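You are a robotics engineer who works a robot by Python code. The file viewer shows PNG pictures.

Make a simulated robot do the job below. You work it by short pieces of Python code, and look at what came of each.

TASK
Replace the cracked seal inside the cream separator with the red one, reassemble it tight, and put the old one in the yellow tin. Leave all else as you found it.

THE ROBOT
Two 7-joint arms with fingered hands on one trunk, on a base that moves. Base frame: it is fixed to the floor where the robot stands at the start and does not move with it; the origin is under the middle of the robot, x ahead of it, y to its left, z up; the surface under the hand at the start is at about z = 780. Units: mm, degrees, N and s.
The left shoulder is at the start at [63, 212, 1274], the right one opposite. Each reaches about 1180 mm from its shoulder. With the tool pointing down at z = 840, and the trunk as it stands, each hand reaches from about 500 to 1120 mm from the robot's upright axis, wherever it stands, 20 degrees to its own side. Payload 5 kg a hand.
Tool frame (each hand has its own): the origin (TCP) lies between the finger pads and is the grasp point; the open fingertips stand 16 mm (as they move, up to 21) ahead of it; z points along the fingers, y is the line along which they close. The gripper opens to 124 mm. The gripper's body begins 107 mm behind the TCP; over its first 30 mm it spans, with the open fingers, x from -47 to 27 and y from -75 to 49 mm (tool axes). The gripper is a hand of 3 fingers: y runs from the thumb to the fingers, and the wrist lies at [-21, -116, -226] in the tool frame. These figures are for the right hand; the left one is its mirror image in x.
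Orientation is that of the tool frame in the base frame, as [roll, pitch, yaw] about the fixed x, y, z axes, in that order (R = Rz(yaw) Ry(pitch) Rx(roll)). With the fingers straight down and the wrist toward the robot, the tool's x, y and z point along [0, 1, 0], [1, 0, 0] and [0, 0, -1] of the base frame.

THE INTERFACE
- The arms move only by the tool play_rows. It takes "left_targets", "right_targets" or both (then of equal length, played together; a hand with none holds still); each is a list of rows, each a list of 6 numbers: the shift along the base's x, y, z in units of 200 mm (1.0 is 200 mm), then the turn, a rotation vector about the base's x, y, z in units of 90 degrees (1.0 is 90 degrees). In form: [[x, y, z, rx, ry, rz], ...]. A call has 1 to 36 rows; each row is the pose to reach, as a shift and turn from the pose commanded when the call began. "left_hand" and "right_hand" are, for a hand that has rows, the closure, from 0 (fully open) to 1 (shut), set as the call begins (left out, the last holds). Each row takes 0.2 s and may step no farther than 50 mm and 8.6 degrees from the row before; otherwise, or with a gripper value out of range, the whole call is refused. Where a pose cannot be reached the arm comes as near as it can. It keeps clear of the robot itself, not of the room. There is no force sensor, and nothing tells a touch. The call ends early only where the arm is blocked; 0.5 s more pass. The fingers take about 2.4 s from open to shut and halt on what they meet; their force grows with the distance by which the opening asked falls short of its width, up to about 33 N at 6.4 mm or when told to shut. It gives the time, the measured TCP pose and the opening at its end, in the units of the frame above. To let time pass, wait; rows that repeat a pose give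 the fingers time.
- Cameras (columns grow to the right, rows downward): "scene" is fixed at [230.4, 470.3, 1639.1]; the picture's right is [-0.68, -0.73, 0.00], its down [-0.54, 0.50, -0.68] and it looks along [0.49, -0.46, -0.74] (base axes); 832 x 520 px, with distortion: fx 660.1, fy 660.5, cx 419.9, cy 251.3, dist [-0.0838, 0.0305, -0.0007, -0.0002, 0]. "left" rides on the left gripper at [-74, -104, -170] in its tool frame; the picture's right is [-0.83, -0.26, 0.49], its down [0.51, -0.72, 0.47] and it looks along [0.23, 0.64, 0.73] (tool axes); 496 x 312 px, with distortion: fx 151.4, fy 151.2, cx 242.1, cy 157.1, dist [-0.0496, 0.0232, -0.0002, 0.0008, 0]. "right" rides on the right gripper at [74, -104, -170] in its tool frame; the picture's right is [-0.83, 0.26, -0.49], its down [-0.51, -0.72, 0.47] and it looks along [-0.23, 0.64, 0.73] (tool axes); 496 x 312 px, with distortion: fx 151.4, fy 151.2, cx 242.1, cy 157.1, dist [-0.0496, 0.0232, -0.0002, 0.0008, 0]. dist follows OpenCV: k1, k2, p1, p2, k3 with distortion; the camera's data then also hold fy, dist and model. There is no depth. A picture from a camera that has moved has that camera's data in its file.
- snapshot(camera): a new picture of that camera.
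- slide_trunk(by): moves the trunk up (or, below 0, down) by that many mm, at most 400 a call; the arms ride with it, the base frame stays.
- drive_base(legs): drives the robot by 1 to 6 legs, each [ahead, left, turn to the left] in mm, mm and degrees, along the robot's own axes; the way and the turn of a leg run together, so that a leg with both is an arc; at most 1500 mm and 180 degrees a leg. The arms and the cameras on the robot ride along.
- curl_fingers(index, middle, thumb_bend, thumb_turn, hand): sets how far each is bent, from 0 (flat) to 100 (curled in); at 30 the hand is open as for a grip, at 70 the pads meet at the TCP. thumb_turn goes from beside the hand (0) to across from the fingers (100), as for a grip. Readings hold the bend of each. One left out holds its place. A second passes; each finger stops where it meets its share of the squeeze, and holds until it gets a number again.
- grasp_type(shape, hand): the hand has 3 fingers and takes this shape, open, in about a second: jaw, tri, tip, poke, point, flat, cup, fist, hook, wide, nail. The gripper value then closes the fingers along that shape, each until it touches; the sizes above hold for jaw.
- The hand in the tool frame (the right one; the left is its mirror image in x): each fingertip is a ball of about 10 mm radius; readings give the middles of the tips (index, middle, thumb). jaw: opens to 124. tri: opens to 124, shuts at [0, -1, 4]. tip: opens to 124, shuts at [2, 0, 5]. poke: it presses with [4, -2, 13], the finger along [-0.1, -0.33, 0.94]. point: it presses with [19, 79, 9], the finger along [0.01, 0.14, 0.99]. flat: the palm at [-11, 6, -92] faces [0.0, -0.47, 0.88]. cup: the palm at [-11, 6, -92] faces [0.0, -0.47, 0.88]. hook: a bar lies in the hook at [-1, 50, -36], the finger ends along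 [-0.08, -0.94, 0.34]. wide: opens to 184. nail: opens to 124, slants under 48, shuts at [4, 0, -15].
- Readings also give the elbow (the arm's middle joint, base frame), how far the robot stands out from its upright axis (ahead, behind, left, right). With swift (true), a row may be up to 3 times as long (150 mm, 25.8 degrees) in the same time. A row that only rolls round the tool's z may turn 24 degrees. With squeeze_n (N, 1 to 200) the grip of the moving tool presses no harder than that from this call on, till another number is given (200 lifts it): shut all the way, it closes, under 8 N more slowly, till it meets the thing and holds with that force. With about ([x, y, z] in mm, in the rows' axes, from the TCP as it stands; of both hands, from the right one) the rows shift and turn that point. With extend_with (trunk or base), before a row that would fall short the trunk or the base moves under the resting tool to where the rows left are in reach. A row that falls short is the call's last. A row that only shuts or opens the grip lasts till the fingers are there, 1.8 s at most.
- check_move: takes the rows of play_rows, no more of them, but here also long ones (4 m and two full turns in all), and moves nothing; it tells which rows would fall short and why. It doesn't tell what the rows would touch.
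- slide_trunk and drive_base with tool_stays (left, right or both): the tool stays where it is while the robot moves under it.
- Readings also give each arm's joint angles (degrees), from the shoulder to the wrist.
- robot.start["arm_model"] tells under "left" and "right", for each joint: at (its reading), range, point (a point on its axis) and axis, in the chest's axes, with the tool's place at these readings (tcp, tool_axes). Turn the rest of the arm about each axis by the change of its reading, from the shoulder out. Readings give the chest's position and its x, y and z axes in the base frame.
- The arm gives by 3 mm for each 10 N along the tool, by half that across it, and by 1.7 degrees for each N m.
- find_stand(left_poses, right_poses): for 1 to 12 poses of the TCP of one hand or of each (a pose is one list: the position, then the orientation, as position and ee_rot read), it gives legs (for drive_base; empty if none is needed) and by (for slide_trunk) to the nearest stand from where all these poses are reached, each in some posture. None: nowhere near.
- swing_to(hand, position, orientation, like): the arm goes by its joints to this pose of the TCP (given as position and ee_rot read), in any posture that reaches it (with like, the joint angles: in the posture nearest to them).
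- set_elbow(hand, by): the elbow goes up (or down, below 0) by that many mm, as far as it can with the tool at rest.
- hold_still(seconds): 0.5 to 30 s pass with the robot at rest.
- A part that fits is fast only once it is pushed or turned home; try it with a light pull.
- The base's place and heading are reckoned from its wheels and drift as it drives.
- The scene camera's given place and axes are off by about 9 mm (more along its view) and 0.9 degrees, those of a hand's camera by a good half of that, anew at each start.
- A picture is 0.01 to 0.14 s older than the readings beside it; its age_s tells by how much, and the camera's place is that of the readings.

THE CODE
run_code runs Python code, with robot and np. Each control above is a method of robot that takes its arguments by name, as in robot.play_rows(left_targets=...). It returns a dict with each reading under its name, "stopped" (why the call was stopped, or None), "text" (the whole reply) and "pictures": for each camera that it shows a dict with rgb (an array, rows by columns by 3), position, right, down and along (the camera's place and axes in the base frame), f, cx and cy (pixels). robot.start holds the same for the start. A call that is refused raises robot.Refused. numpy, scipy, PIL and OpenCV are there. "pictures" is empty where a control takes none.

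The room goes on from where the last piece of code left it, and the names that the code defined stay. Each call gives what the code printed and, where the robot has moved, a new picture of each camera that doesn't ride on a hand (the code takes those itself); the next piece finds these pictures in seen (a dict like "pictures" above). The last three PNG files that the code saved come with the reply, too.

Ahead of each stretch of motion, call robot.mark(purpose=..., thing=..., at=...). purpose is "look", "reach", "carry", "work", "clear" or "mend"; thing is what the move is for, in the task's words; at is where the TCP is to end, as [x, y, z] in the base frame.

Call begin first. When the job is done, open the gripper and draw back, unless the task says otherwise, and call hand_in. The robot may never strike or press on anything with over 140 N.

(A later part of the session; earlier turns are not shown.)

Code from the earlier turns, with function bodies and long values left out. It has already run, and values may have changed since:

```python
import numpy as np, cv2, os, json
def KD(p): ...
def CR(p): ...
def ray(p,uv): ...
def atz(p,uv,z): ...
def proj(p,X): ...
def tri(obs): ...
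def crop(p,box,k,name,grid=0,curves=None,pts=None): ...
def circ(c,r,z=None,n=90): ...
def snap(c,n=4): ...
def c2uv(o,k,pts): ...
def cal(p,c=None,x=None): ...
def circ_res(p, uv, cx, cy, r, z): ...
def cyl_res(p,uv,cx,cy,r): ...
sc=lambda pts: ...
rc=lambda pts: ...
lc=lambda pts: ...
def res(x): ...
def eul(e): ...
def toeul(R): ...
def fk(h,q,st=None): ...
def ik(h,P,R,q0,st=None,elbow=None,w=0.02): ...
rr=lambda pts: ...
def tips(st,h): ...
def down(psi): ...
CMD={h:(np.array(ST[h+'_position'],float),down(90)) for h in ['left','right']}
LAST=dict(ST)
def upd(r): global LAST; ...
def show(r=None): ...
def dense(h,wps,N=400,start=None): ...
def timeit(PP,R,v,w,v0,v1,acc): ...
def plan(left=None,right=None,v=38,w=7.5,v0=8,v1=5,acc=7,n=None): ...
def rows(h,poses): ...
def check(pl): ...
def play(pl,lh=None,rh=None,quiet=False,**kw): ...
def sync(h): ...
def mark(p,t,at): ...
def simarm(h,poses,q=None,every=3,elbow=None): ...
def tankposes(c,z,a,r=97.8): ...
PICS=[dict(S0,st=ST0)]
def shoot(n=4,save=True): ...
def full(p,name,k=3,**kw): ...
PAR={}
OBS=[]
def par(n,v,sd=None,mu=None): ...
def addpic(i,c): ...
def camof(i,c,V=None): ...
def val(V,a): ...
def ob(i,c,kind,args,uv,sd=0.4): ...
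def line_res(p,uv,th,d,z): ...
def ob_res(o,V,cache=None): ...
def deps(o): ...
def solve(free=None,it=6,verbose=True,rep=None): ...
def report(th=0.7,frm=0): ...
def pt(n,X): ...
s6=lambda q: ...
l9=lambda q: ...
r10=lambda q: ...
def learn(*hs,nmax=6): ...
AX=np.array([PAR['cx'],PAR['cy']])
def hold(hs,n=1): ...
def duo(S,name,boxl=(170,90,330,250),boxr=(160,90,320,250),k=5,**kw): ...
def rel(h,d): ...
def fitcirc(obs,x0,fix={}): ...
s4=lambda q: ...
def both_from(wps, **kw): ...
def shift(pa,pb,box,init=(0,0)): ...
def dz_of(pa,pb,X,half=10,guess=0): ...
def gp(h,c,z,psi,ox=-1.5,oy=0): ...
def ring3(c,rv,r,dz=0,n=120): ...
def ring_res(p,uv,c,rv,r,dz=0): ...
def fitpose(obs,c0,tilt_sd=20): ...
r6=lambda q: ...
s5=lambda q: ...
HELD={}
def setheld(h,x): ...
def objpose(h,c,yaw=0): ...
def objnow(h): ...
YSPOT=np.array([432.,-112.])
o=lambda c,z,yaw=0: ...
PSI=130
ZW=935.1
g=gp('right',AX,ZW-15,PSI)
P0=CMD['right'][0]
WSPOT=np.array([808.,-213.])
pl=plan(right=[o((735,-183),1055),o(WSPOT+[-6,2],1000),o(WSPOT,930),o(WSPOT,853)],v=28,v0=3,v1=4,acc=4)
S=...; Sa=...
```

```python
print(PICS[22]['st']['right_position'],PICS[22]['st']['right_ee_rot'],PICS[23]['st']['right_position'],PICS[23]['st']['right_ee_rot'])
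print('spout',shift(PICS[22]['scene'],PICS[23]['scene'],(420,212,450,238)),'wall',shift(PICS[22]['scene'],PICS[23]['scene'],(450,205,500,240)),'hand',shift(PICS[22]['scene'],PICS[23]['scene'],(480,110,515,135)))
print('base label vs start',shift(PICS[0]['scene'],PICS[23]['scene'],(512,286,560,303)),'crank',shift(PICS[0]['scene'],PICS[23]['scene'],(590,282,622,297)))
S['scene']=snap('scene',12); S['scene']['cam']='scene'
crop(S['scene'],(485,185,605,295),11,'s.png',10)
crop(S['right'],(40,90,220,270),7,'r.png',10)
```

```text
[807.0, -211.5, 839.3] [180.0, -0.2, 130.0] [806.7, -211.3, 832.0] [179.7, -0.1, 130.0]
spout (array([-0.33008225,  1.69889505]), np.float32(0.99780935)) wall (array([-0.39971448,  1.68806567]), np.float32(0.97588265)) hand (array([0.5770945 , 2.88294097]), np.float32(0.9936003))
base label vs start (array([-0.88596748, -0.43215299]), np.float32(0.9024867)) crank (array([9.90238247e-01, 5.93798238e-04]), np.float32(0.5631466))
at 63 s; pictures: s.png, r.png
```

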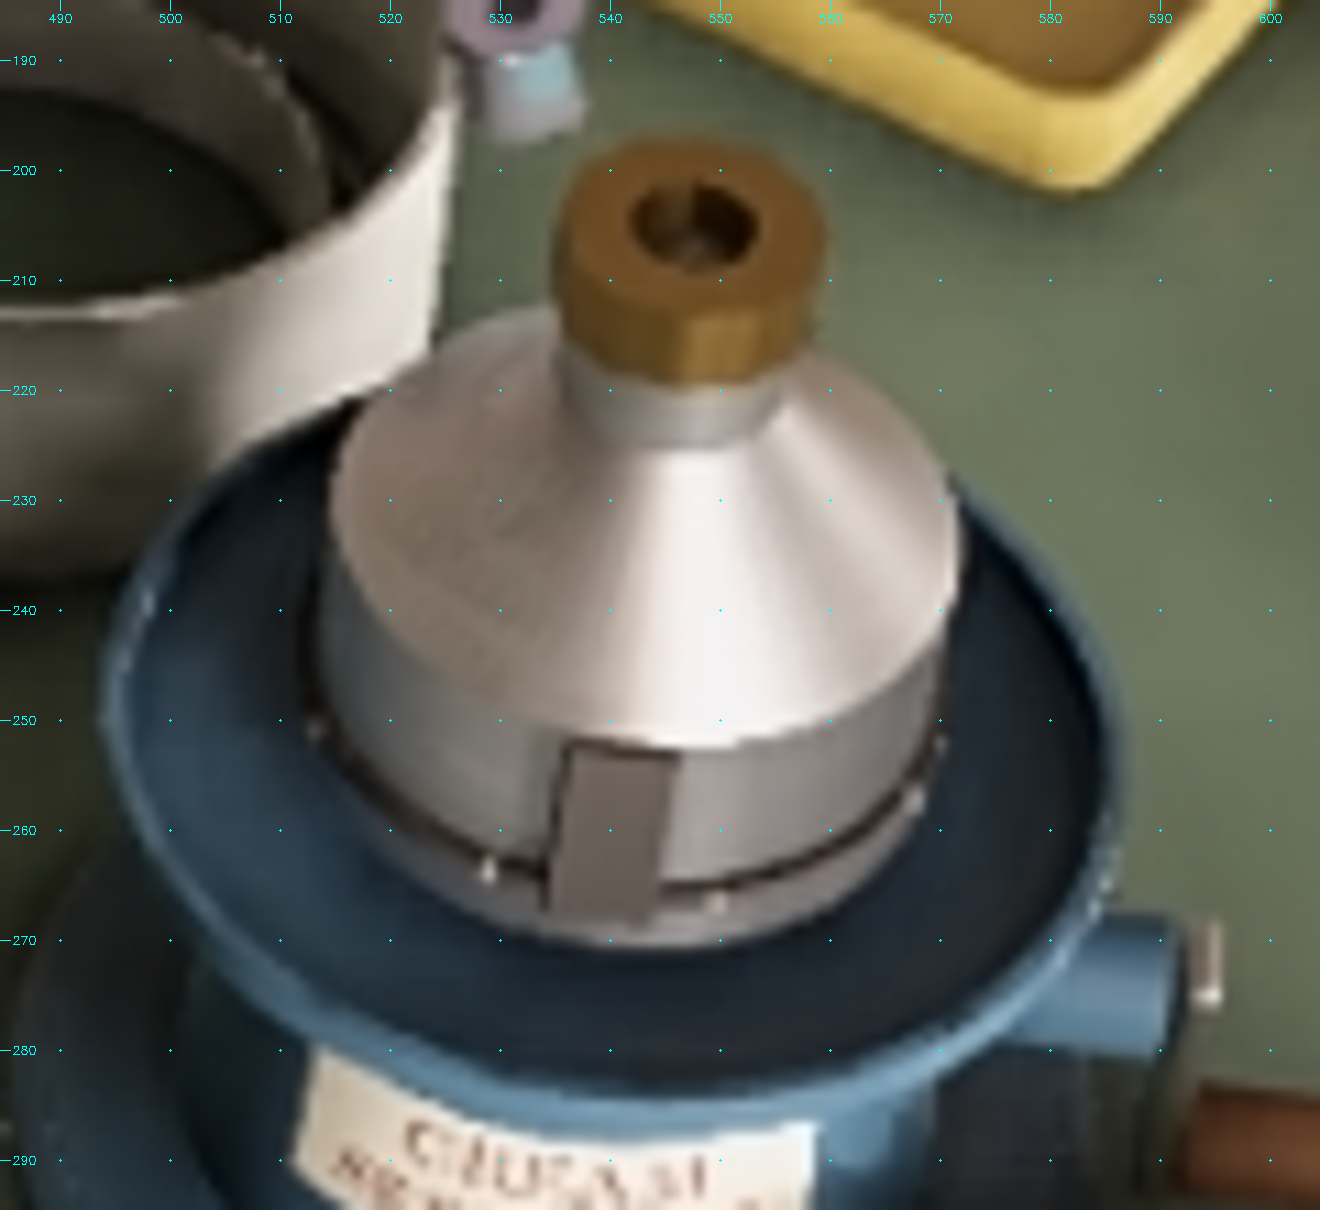

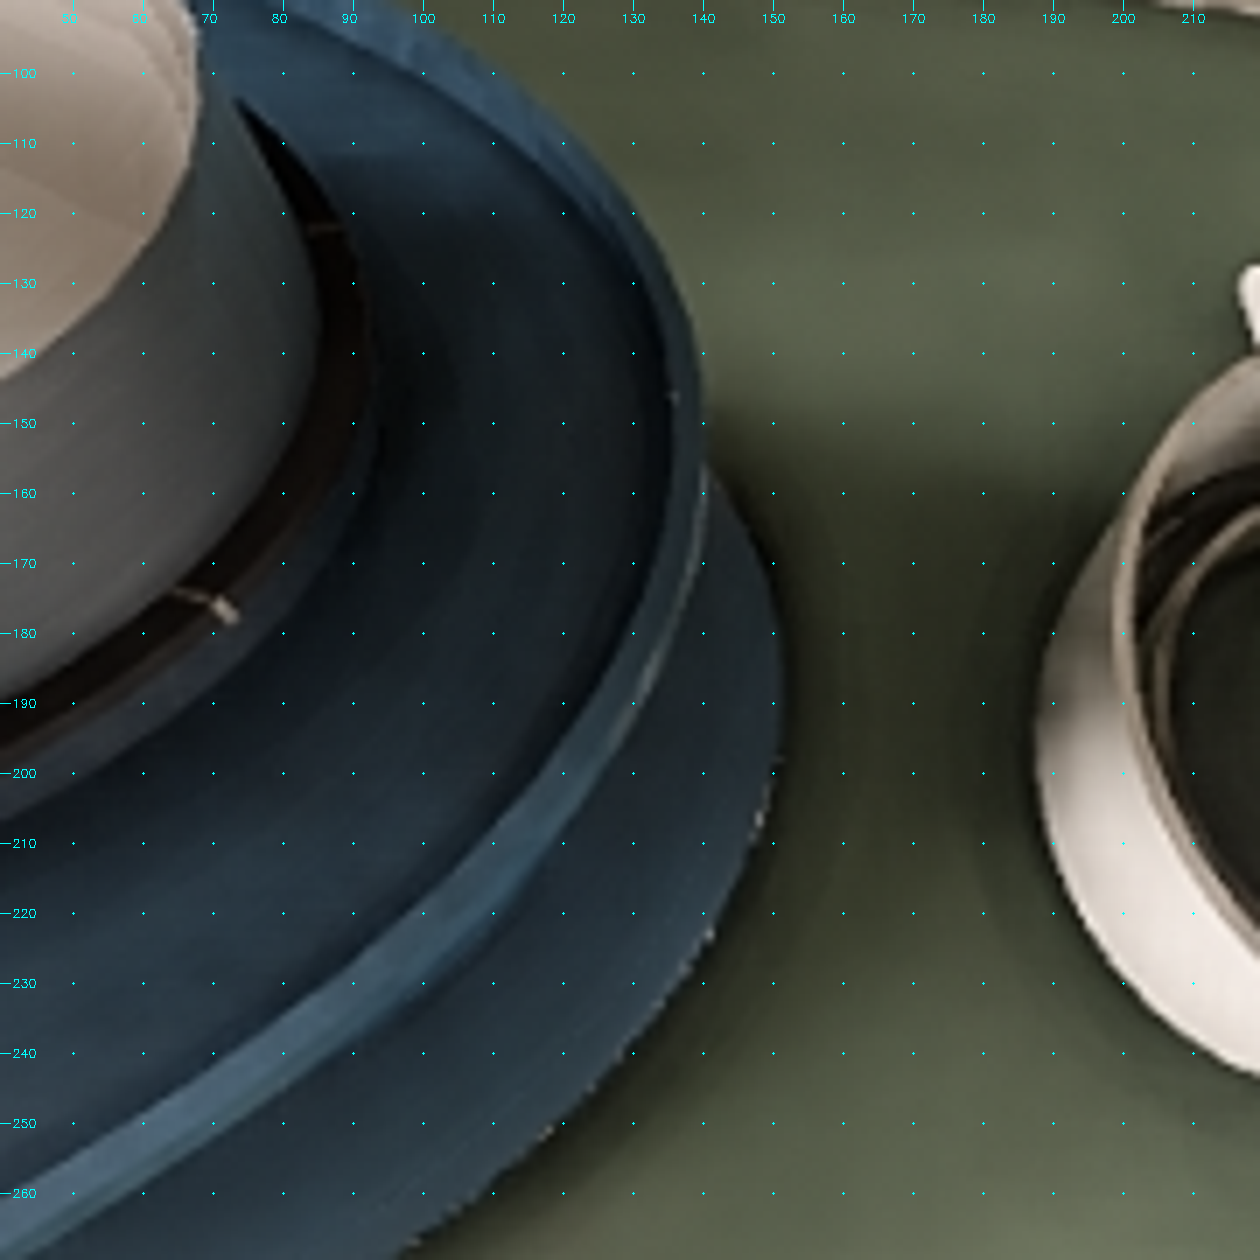

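```python
PICS[23]['scene']=S['scene']
for n,v in dict(r_nut=17,z_nt=973,z_nb=958,r_neck=15,z_neck=945,r_hood=45,z_sh=915,z_hb=887,r_bb=49,z_bb=876,r_pi=71,z_pl=876,r_seal=50,z_st=887).items(): par(n,v)
par('bx',0,1.5);par('by',0,1.5);par('hx',0,1.5);par('hy',0,1.5)
BC=[('cx','bx'),('cy','by')]; HC=[('cx','hx'),('cy','hy')]
s11=lambda q:c2uv((485,185),11,q); r7=lambda q:c2uv((40,90),7,q); r6b=lambda q:c2uv((140,90),6,q)
k0=len(OBS)
ob(23,'scene','circ',BC+['r_nut','z_nt'],s11([(690,133),(600,165),(557,235),(590,290),(690,312),(790,285),(828,235),(790,165)]),0.5)
ob(23,'scene','circ',BC+['r_nut','z_nb'],s11([(580,345),(660,385),(740,385),(805,335)]),0.5)
ob(23,'scene','circ',HC+['r_neck','z_neck'],s11([(580,410),(680,449),(760,425)]))
ob(23,'scene','cyl',HC+['r_neck'],s11([(558,370),(788,385)]))
ob(23,'scene','circ',HC+['r_hood','z_sh'],s11([(500,315),(400,380),(332,500),(400,650),(520,725),(700,748),(850,700),(945,600),(958,520),(900,400)]))
ob(23,'scene','circ',HC+['r_hood','z_hb'],s11([(330,690),(420,810),(520,862),(700,885),(800,860),(900,790)]))
ob(23,'scene','circ',BC+['r_bb','z_bb'],s11([(400,870),(520,930),(660,951),(800,915),(880,850)]))
ob(23,'scene','circ',['cx','cy','r_pi','z_pl'],s11([(660,1098),(400,1040),(900,1055),(1070,900),(1105,760),(130,690),(180,870)]),0.6)
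ob(19,'right','circ',HC+['r_hood','z_sh'],r6([(540,408),(450,450),(417,550),(450,670),(520,738),(590,763)]))
ob(19,'right','circ',BC+['r_nut','z_nt'],r6([(720,392),(668,440),(680,520)]),0.6)
ob(19,'right','circ',BC+['r_nut','z_nb'],r6([(640,440),(624,490),(660,555)]),0.6)
ob(19,'right','circ',HC+['r_neck','z_neck'],r6([(595,505),(630,575),(680,598)]))
ob(19,'right','circ',['cx','cy','Rb',('zt',1)],r6([(200,545),(150,630),(138,720),(170,840),(240,920),(400,972)]),0.5)
ob(21,'right','circ',['cx','cy','Rb',('zt',1)],r6b([(230,615),(175,680),(156,770),(180,870),(240,935),(340,968),(420,945)]),0.5)
ob(21,'right','pt',BC+['z_nt'],r6b([(533,638)]),0.5)
ob(16,'right','pt',BC+['z_nt'],r6b([(544,642)]),0.5)
ob(14,'right','pt',BC+['z_nt'],r6([(605,563)]),0.5)
ob(14,'right','circ',['cx','cy','Rb',('zt',1)],r6([(200,580),(140,660),(124,750),(150,850),(240,940),(340,970),(420,950)]),0.5)
ob(14,'right','pt',['crankx','cranky','crankz'],r6([(28,1034)]),0.7)
ob(23,'right','circ',HC+['r_hood','z_sh'],r7([(195,20),(198,120),(140,250),(20,365)]),0.6)
ob(23,'right','circ',HC+['r_hood','z_hb'],r7([(250,125),(305,230),(322,330),(280,480),(170,590),(20,685)]),0.6)
ob(23,'right','circ',BC+['r_seal','z_hb'],r7([(300,160),(355,260),(362,370),(300,520),(210,605),(20,735)]),0.8)
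ob(23,'right','circ',['cx','cy','r_pi','z_pl'],r7([(665,330),(672,450),(640,620),(540,780),(300,990),(20,1160)]),0.6)
ob(23,'right','circ',['cx','cy','Rb',('zt',1)],r7([(750,525),(785,650),(760,820),(660,1005),(500,1175)]),0.8)
ob(8,'scene','pt',list(tips(PICS[8]['st'],'right')[0]),c2uv((440,40),4,[(194,343)]),1.2)
del PAR['z_st']
solve(rep=['cx','cy','zt','bx','by','hx','hy','r_nut','z_nt','z_nb','r_neck','z_neck','r_hood','z_sh','z_hb','r_bb','z_bb','r_pi','z_pl','r_seal','z_gy','z_yw','z_wb','R']); report(0.9,k0)
p=camof(23,'scene')
def oncyl(p,uv,c,r):
    out=[]
    for d in ray(p,uv):
        o_=np.array(p['position']); a=d[:2]@d[:2]; b=(o_[:2]-c)@d[:2]; cc=(o_[:2]-c)@(o_[:2]-c)-r*r
        t=(-b-np.sqrt(b*b-a*cc))/a; X=o_+t*d; out.append([np.degrees(np.arctan2(*(X[:2]-c)[::-1])),X[2]])
    return np.round(out,1)
AX=np.array([PAR['cx'],PAR['cy']])
print(oncyl(p,s11([(570,750),(678,757),(550,912),(657,920)]),AX,52))
```

```text
cx=618.7±0.6, cy=-135.1±0.6, R=74.2±0.3, z_gy=986.1±1.1, z_yw=934.8±1.2, z_wb=875.7±1.3, zt=782.7±1.5, r_nut=18.1±0.3, z_nt=972.8±1.2, z_nb=959.9±1.3, r_neck=15.9±0.4, z_neck=946.8±1.3, r_hood=43.9±0.2, z_sh=917.2±1.1, z_hb=888.3±1.2, r_bb=43.1±1.1, z_bb=873.0±2.0, r_pi=70.4±0.4, z_pl=873.9±1.5, r_seal=46.1±0.5, bx=-0.1±0.5, by=-0.4±0.4, hx=-0.7±0.3, hy=0.1±0.3
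{'scene': [-0.25, 4.63, -20.76, -0.11, 0.87, -1.08], 'left': [-1.69, -3.78, 5.56, -0.0, -0.13, 0.03], 'right': [-1.94, 3.38, -4.86, 0.59, 0.57, -0.07]}
49 23 scene circ [('cx', 'bx'), ('cy', 'by'), 'r_nut', 'z_nt'] [-0.3  0.7 -0.5 -0.9  0.6  1.   0.  -0.4]
58 19 right circ [('cx', 'bx'), ('cy', 'by'), 'r_nut', 'z_nt'] [-0.6  0.7 -1.2]
61 19 right circ ['cx', 'cy', 'Rb', ('zt', 1)] [-0.3 -0.1  0.5  0.9  1.3 -0.1]
66 14 right circ ['cx', 'cy', 'Rb', ('zt', 1)] [ 0.5 -0.3 -0.1  0.4  1.  -0.1 -0.1]
69 23 right circ [('cx', 'hx'), ('cy', 'hy'), 'r_hood', 'z_hb'] [-2.4  0.1  0.5 -1.2 -0.4  0.4]
71 23 right circ ['cx', 'cy', 'r_pi', 'z_pl'] [-0.3  0.7 -0.8 -0.9  0.5  1.5]
72 23 right circ ['cx', 'cy', 'Rb', ('zt', 1)] [-0.6 -0.2  0.3 -0.  -1. ]
[[117.4 922.1]
 [133.4 923.4]
 [118.2 889. ]
 [134.5 890. ]]
at 63 s; pictures: none, as the robot has not moved
```

```python
NX=np.array([PAR['cx']+PAR['bx'],PAR['cy']+PAR['by']]); ZN=973.5
def nutpose(psi,z=ZN,h='right'): return gp(h,NX,z,psi,ox=-2.0)
P0=CMD['right'][0]
for lo in (90,60,45,30,10):
    seq=[(P0+[0,0,70],down(130)),(np.r_[720,-175,1010],down((130+lo)/2)),nutpose(lo,1020),nutpose(lo)]+[nutpose(a) for a in np.arange(lo+15,301,15)]
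    print(lo,end=' '); check({'right':seq})
q=np.array(LAST['right_joint angles'])
q=simarm('right',[(P0+[0,0,70],down(130)),(np.r_[720,-175,1010],down(100)),nutpose(60,1020)],every=1)
q=simarm('right',[nutpose(a) for a in np.arange(45,271,5)],q=q,every=4)
```

```text
90 18 rows: right hand would fall short: row 18 (row 18: joint 1, 2 at its end (1 is at the shoulder); short by 2.0 mm and 7.0 degrees; another posture of the arm reaches the last pose; with extend_with the robot looks for a place from which the rows are in reach)
60 20 rows: right hand would fall short: row 20 (row 20: joint 1, 2 at its end (1 is at the shoulder); short by 2.0 mm and 8.0 degrees; another posture of the arm reaches the last pose; with extend_with the robot looks for a place from which the rows are in reach)
45 21 rows: right hand would fall short: row 21 (row 21: joint 1, 2 at its end (1 is at the shoulder); short by 2.0 mm and 7.0 degrees; another posture of the arm reaches the last pose; with extend_with the robot looks for a place from which the rows are in reach)
30 22 rows: right hand would fall short: row 22 (row 22: joint 1, 2 at its end (1 is at the shoulder); short by 2.0 mm and 7.0 degrees; another posture of the arm reaches the last pose; with extend_with the robot looks for a place from which the rows are in reach)
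10 23 rows: every row is in reach
right [ 808. -212.  901.] [180.   0. 130.] q [-50. 136.  48.  92. 101. -22.   1.] err 0.0 elb [ 419. -525. 1348.] wr [ 733. -303. 1127.]
right [ 720 -175 1010] [180.   0. 100.] q [-44. 129.  58. 116.  60. -51.  69.] err 0.0 elb [ 373. -563. 1377.] wr [ 610. -216. 1236.]
right [ 620. -134. 1020.] [180.   0.  60.] q [-42. 140.  60. 129.  62. -85. 121.] err 0.0 elb [ 424. -497. 1410.] wr [ 509.  -94. 1246.]
right [ 620. -134.  974.] [180.   0.  45.] q [-47. 145.  59. 125.  64. -91. 136.] err 0.0 elb [ 456. -465. 1383.] wr [ 523.  -67. 1199.]
right [ 620. -134.  974.] [180.   0.  65.] q [-45. 140.  56. 129.  55. -81. 120.] err 0.0 elb [ 431. -498. 1388.] wr [ 506. -104. 1199.]
right [ 619. -134.  974.] [180.   0.  85.] q [-43. 135.  53. 131.  49. -67. 103.] err 0.0 elb [ 401. -532. 1388.] wr [ 502. -145. 1199.]
right [ 618. -134.  974.] [-180.    0.  105.] q [-41. 130.  50. 130.  48. -52.  83.] err 0.0 elb [ 373. -559. 1390.] wr [ 512. -184. 1199.]
right [ 618. -134.  974.] [180.   0. 125.] q [-36. 129.  44. 127.  57. -35.  58.] err 0.0 elb [ 357. -566. 1407.] wr [ 535. -218. 1199.]
right [ 617. -134.  974.] [180.   0. 145.] q [-32. 132.  37. 122.  86. -20.  16.] err 0.0 elb [ 359. -551. 1437.] wr [ 568. -241. 1199.]
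right [ 617. -135.  974.] [180.   0. 165.] q [-43. 127.  52. 116. 114. -33. -31.] err 0.0 elb [ 359. -577. 1370.] wr [ 607. -252. 1199.]
right [ 617. -136.  974.] [ 180.    0. -175.] q [-51. 128.  61. 109. 126. -46. -58.] err 0.0 elb [ 376. -570. 1338.] wr [ 648. -249. 1199.]
right [ 617. -136.  974.] [-180.    0. -155.] q [-54. 132.  66. 104. 132. -60. -78.] err 0.0 elb [ 401. -549. 1324.] wr [ 685. -232. 1199.]
right [ 617. -137.  974.] [-180.    0. -135.] q [-56. 136.  68.  99. 133. -73. -94.] err 0.0 elb [ 428. -520. 1319.] wr [ 714. -204. 1199.]
right [ 618. -137.  974.] [-180.    0. -115.] q [ -57.  141.   69.   95.  132.  -84. -108.] err 0.0 elb [ 452. -490. 1318.] wr [ 732. -167. 1199.]
right [ 618. -138.  974.] [-180.    0.  -95.] q [ -57.  145.   69.   94.  128.  -93. -123.] err 0.0 elb [ 471. -460. 1320.] wr [ 736. -126. 1199.]
right [ 619. -138.  974.] [180.   0. -90.] q [ -57.  146.   69.   94.  127.  -95. -126.] err 0.0 elb [ 475. -454. 1321.] wr [ 734. -116. 1199.]
at 63 s; pictures: scene
```

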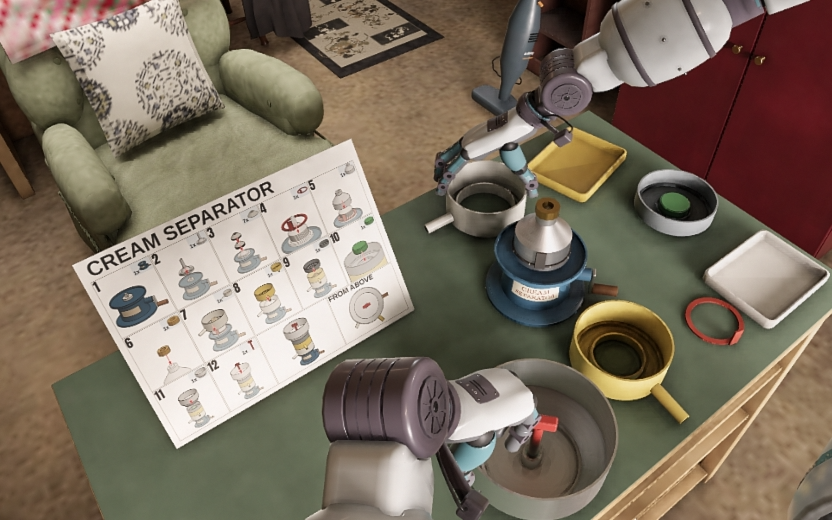

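```python
WH_REST=(CMD['right'][0]+[0,0,3],CMD['right'][1].copy())
mark('clear','white skim milk spout of the cream separator',CMD['right'][0]+[0,0,60])
pu=plan(right=[rel('right',(0,0,62))],v=25,v0=8,v1=18)
play({'right':[rel('right',(0,0,1)),rel('right',(0,0,3)),rel('right',(0,0,4))]+pu['right']},rh=0.04,quiet=True)
PS0=50
g=nutpose(PS0)
pl=plan(right=[((775,-200,985),115),((690,-165,1025),80),nutpose(PS0,1015),g],v0=15)
if check(pl):
    mark('reach','brass nut of the cream separator',g[0])
    play(pl,rh=0.66); learn('right')
    S=shoot()
    crop(cal(S['right']),(170,120,310,260),8,'r.png',10,curves=[circ(NX,18,972.8)],pts=list(tips(LAST,'right')))
    crop(cal(S['scene']),(420,120,640,310),6,'s.png',20,curves=[circ(NX,18,972.8)],pts=list(tips(LAST,'right')))
```

```text
16 rows: every row is in reach
t 68.4 stopped None trunk [-465.0, 98.0]
  left [420.0, 209.5, 942.3] [-179.9, 0.0, -0.2] cmd [419.8 209.2 940.1] open 49.7 jaw elbow [138.9, 618.1, 1030.9] 
     q [33.9, 59.2, -13.5, 136.5, 90.4, -81.5, -39.0] tips [[-8.5, 33.5, 5.3], [15.7, 33.7, 5.2], [-0.5, -36.2, 3.5]]
  right [619.1, -132.0, 972.9] [179.8, 0.0, 49.9] cmd [ 619.9 -134.   973.5] open 62.7 wide elbow [450.1, -468.7, 1390.9] 
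     q [-46.0, 144.1, 57.2, 126.6, 61.6, -88.3, 133.2] tips [[8.3, 41.4, 5.5], [-14.8, 40.6, 4.3], [0.4, -42.5, 4.1]]
pics # 24
at 68 s; pictures: scene, r.png, s.png
```

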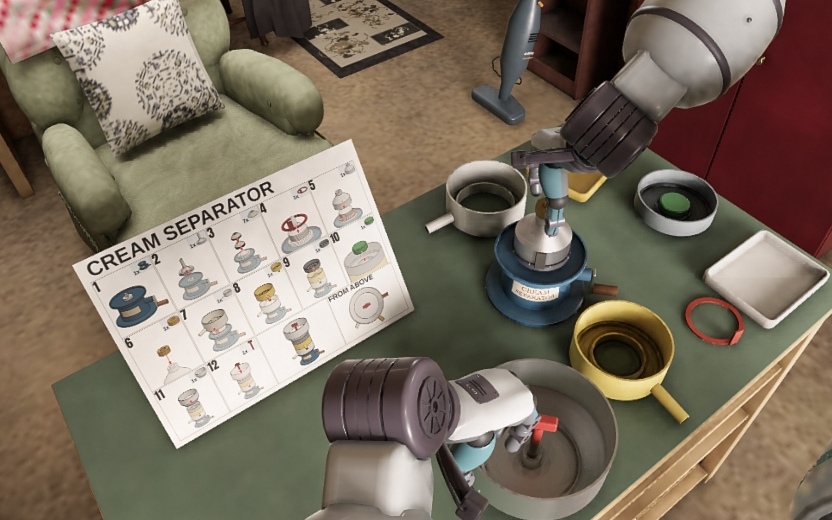

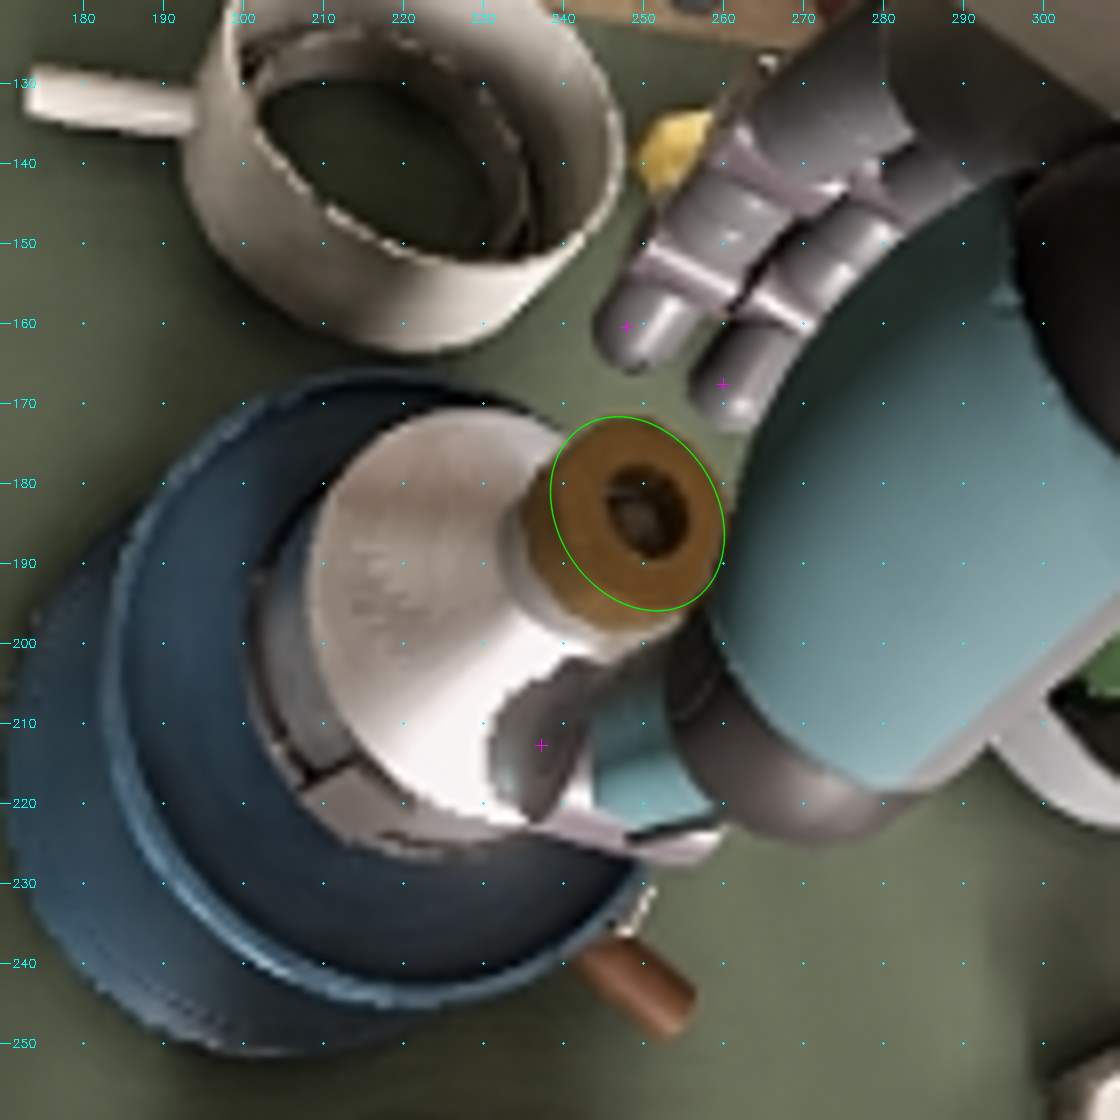

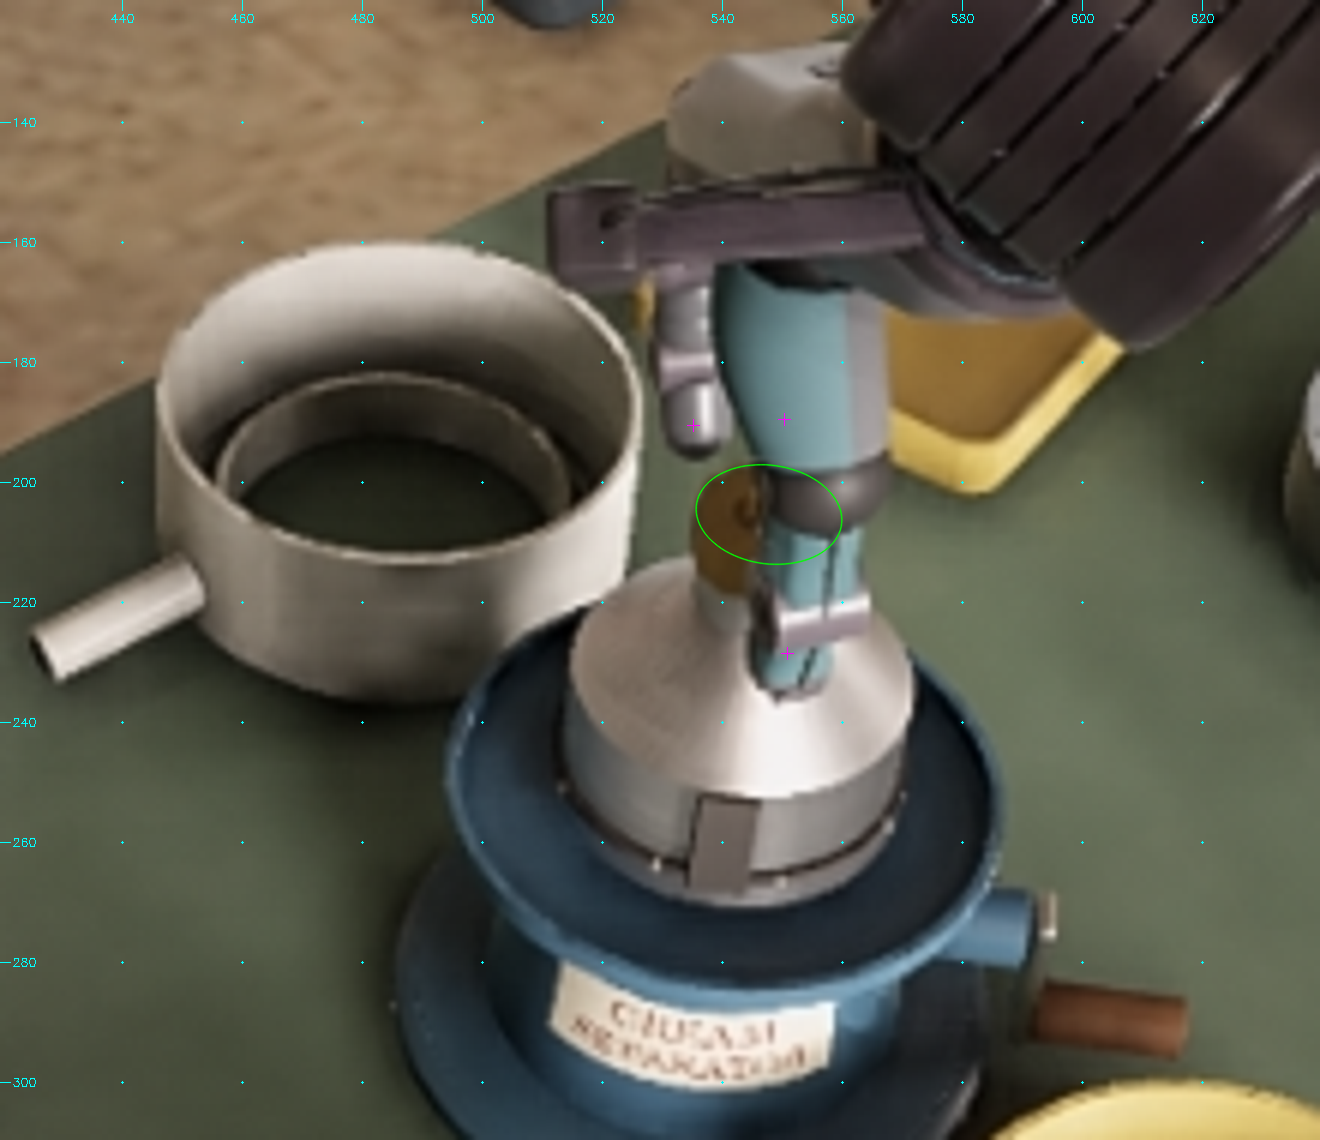

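```python
ZN=972.5
def arc(a,b,z0,z1=None,step=8.0,h='right'):
    z1=z0 if z1 is None else z1
    L=abs(b-a); sp=[]; s_=0
    while s_<L-1e-6:
        v=min(step,3+1.0*np.sqrt(2*s_),3+1.0*np.sqrt(2*(L-s_))); s_+=v; sp.append(s_)
    u=np.array(sp)/sp[-1]
    return {h:[nutpose(a+(b-a)*t,z0+(z1-z0)*t,h) for t in u]}
play({'right':[nutpose(PS0,ZN)]*1},rh=1,squeeze_n=25,quiet=True)
if LAST['right_opening']>40: play(hold(['right']),rh=1,quiet=True)
show(); Sa=shoot()
mark('work','brass nut of the cream separator',nutpose(95,ZN)[0])
play(arc(PS0,95,ZN))
S=shoot()
print('tab',shift(Sa['scene'],S['scene'],(526,250,554,270)),'label',shift(Sa['scene'],S['scene'],(512,286,560,303)))
crop(cal(Sa['right']),(170,120,310,260),8,'r0.png',10)
crop(cal(S['right']),(170,120,310,260),8,'r.png',10,curves=[circ(NX,18,972.8)],pts=list(tips(LAST,'right')))
crop(cal(S['scene']),(480,160,630,310),7,'s.png',20)
```

```text
t 70.5 stopped None trunk [-465.0, 98.0]
  left [420.1, 209.5, 942.2] [-179.9, 0.0, -0.1] cmd [419.8 209.2 940.1] open 49.7 jaw elbow [140.6, 616.6, 1030.3] 
     q [33.9, 59.2, -13.5, 136.5, 90.4, -81.5, -39.0] tips [[-8.5, 33.5, 5.3], [15.7, 33.7, 5.2], [-0.5, -36.2, 3.5]]
  right [620.2, -132.8, 972.4] [179.8, 0.0, 49.9] cmd [ 619.9 -134.   972.5] open 25.2 wide elbow [450.1, -468.7, 1390.9] 
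     q [-46.1, 144.1, 57.2, 126.6, 61.4, -88.2, 133.3] tips [[8.8, 22.9, 5.1], [-15.6, 21.9, 4.6], [0.3, -23.8, 4.3]]
pics # 25
t 72.5 stopped None trunk [-465.0, 98.0]
  left [420.0, 209.7, 942.2] [-179.9, 0.0, -0.1] cmd [419.8 209.2 940.1] open 49.7 jaw elbow [139.2, 617.1, 1031.1] 
     q [33.5, 59.1, -13.7, 136.3, 90.1, -81.4, -39.3] tips [[-8.5, 33.5, 5.3], [15.7, 33.7, 5.2], [-0.5, -36.2, 3.5]]
  right [619.0, -132.0, 972.4] [179.8, 0.1, 95.0] cmd [ 618.5 -133.6  972.5] open 24.3 wide elbow [387.6, -545.6, 1386.8] 
     q [-42.7, 132.5, 51.3, 130.7, 46.5, -59.8, 93.7] tips [[10.5, 22.0, 5.4], [-14.9, 22.0, 4.7], [-1.3, -23.9, 2.8]]
pics # 26
tab (array([2.03519833, 0.04429534]), np.float32(0.9492068)) label (array([-0.00263328,  0.00094833]), np.float32(0.9999712))
at 73 s; pictures: scene, r0.png, r.png, s.png
```

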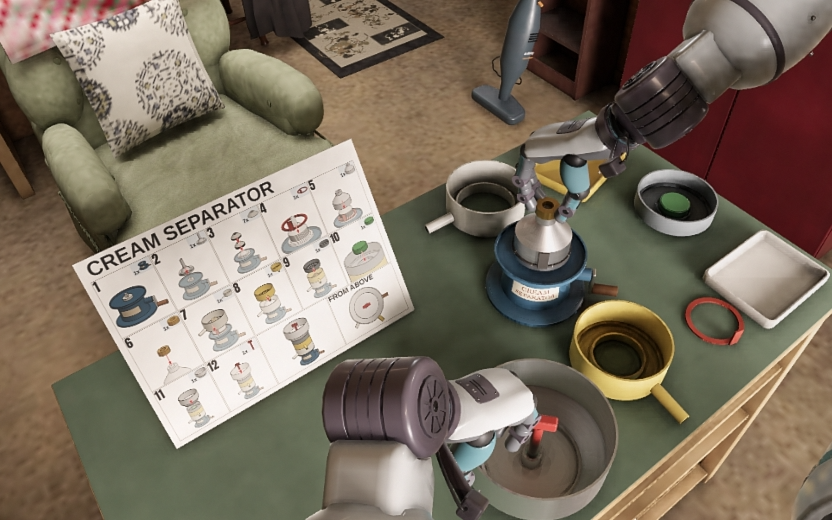

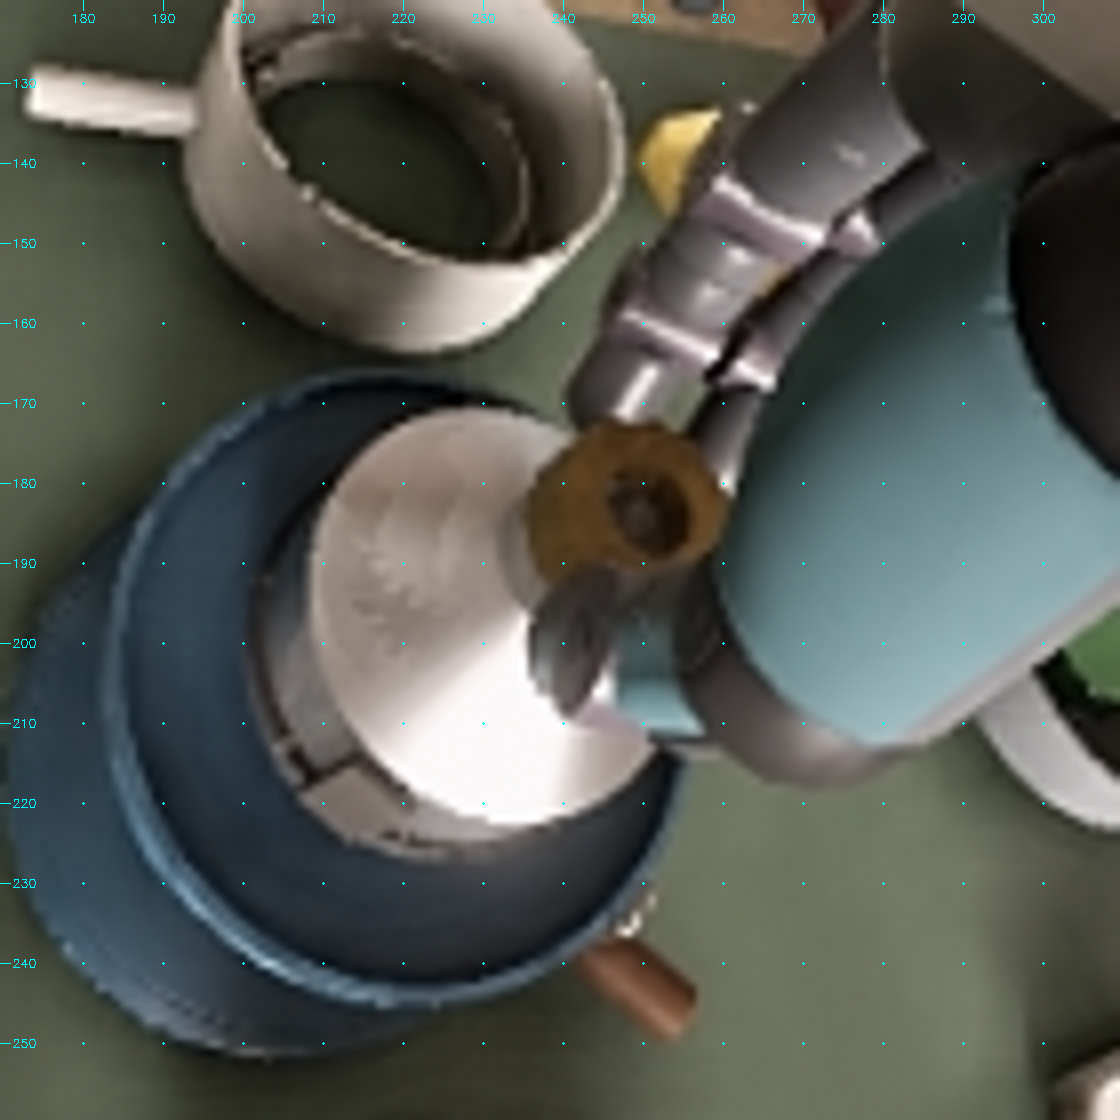

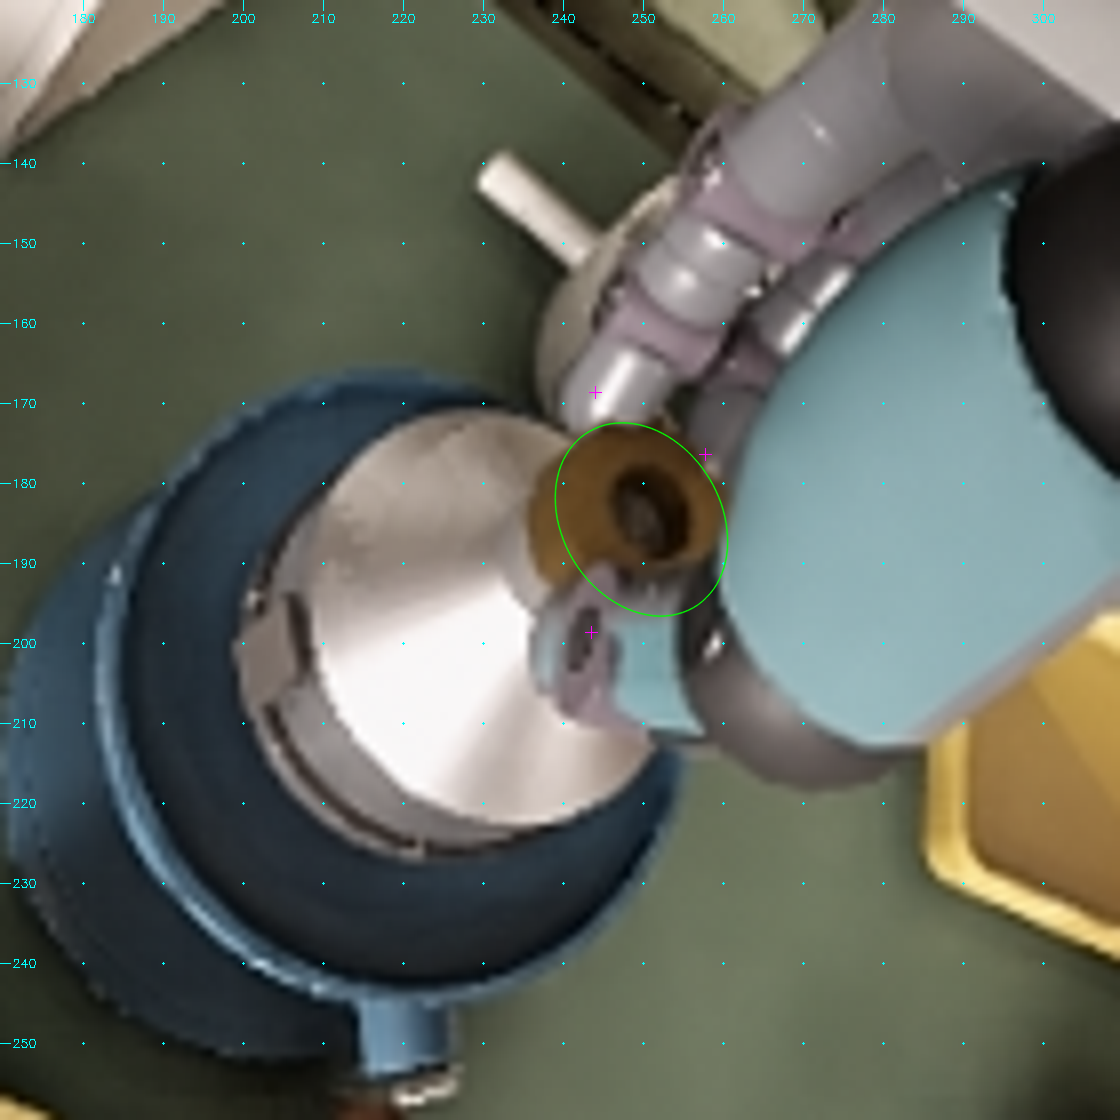

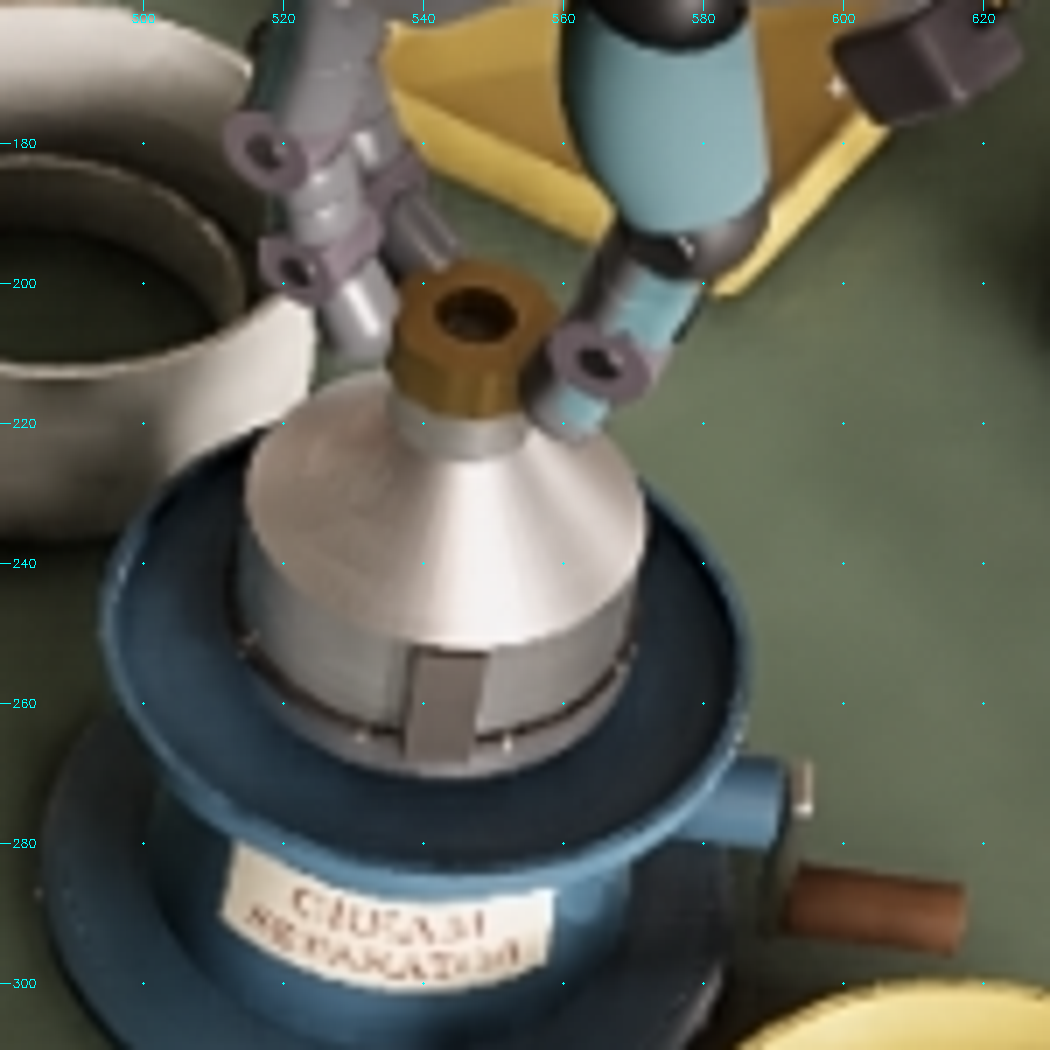

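```python
pl=arc(95,265,ZN,ZN+1.5)
if check(pl):
    mark('work','brass nut of the cream separator',pl['right'][-1][0])
    play(pl)
Sa=S;S=shoot()
print('tab',shift(Sa['scene'],S['scene'],(526,250,554,270)),'label',shift(Sa['scene'],S['scene'],(512,286,560,303)))
crop(cal(S['right']),(190,140,290,240),10,'r.png',10,curves=[circ(NX,18,972.8)])
crop(cal(S['scene']),(500,170,600,280),10,'s.png',10,curves=[circ(NX,18,972.8),circ(NX,18,959.9)])
```

```text
23 rows: every row is in reach
t 77.5 stopped None trunk [-465.0, 98.0]
  left [420.3, 209.7, 942.0] [-179.9, 0.1, -0.2] cmd [419.8 209.2 940.1] open 49.7 jaw elbow [141.4, 617.6, 1029.3] 
     q [34.3, 59.2, -13.4, 136.6, 90.6, -81.7, -38.8] tips [[-8.5, 33.5, 5.3], [15.7, 33.7, 5.2], [-0.5, -36.2, 3.5]]
  right [619.6, -137.5, 974.3] [179.9, 0.1, -95.2] cmd [ 618.5 -137.6  974. ] open 24.0 wide elbow [474.2, -459.1, 1332.6] 
     q [-54.9, 145.2, 66.2, 94.0, 129.9, -91.5, -123.5] tips [[7.4, 22.2, 5.7], [-15.9, 21.1, 5.4], [-0.1, -23.8, 4.4]]
pics # 27
tab (array([-0.06089438,  0.33144123]), np.float32(0.99425423)) label (array([-0.0613472 , -0.02238064]), np.float32(0.9994105))
at 77 s; pictures: scene, r.png, s.png
```

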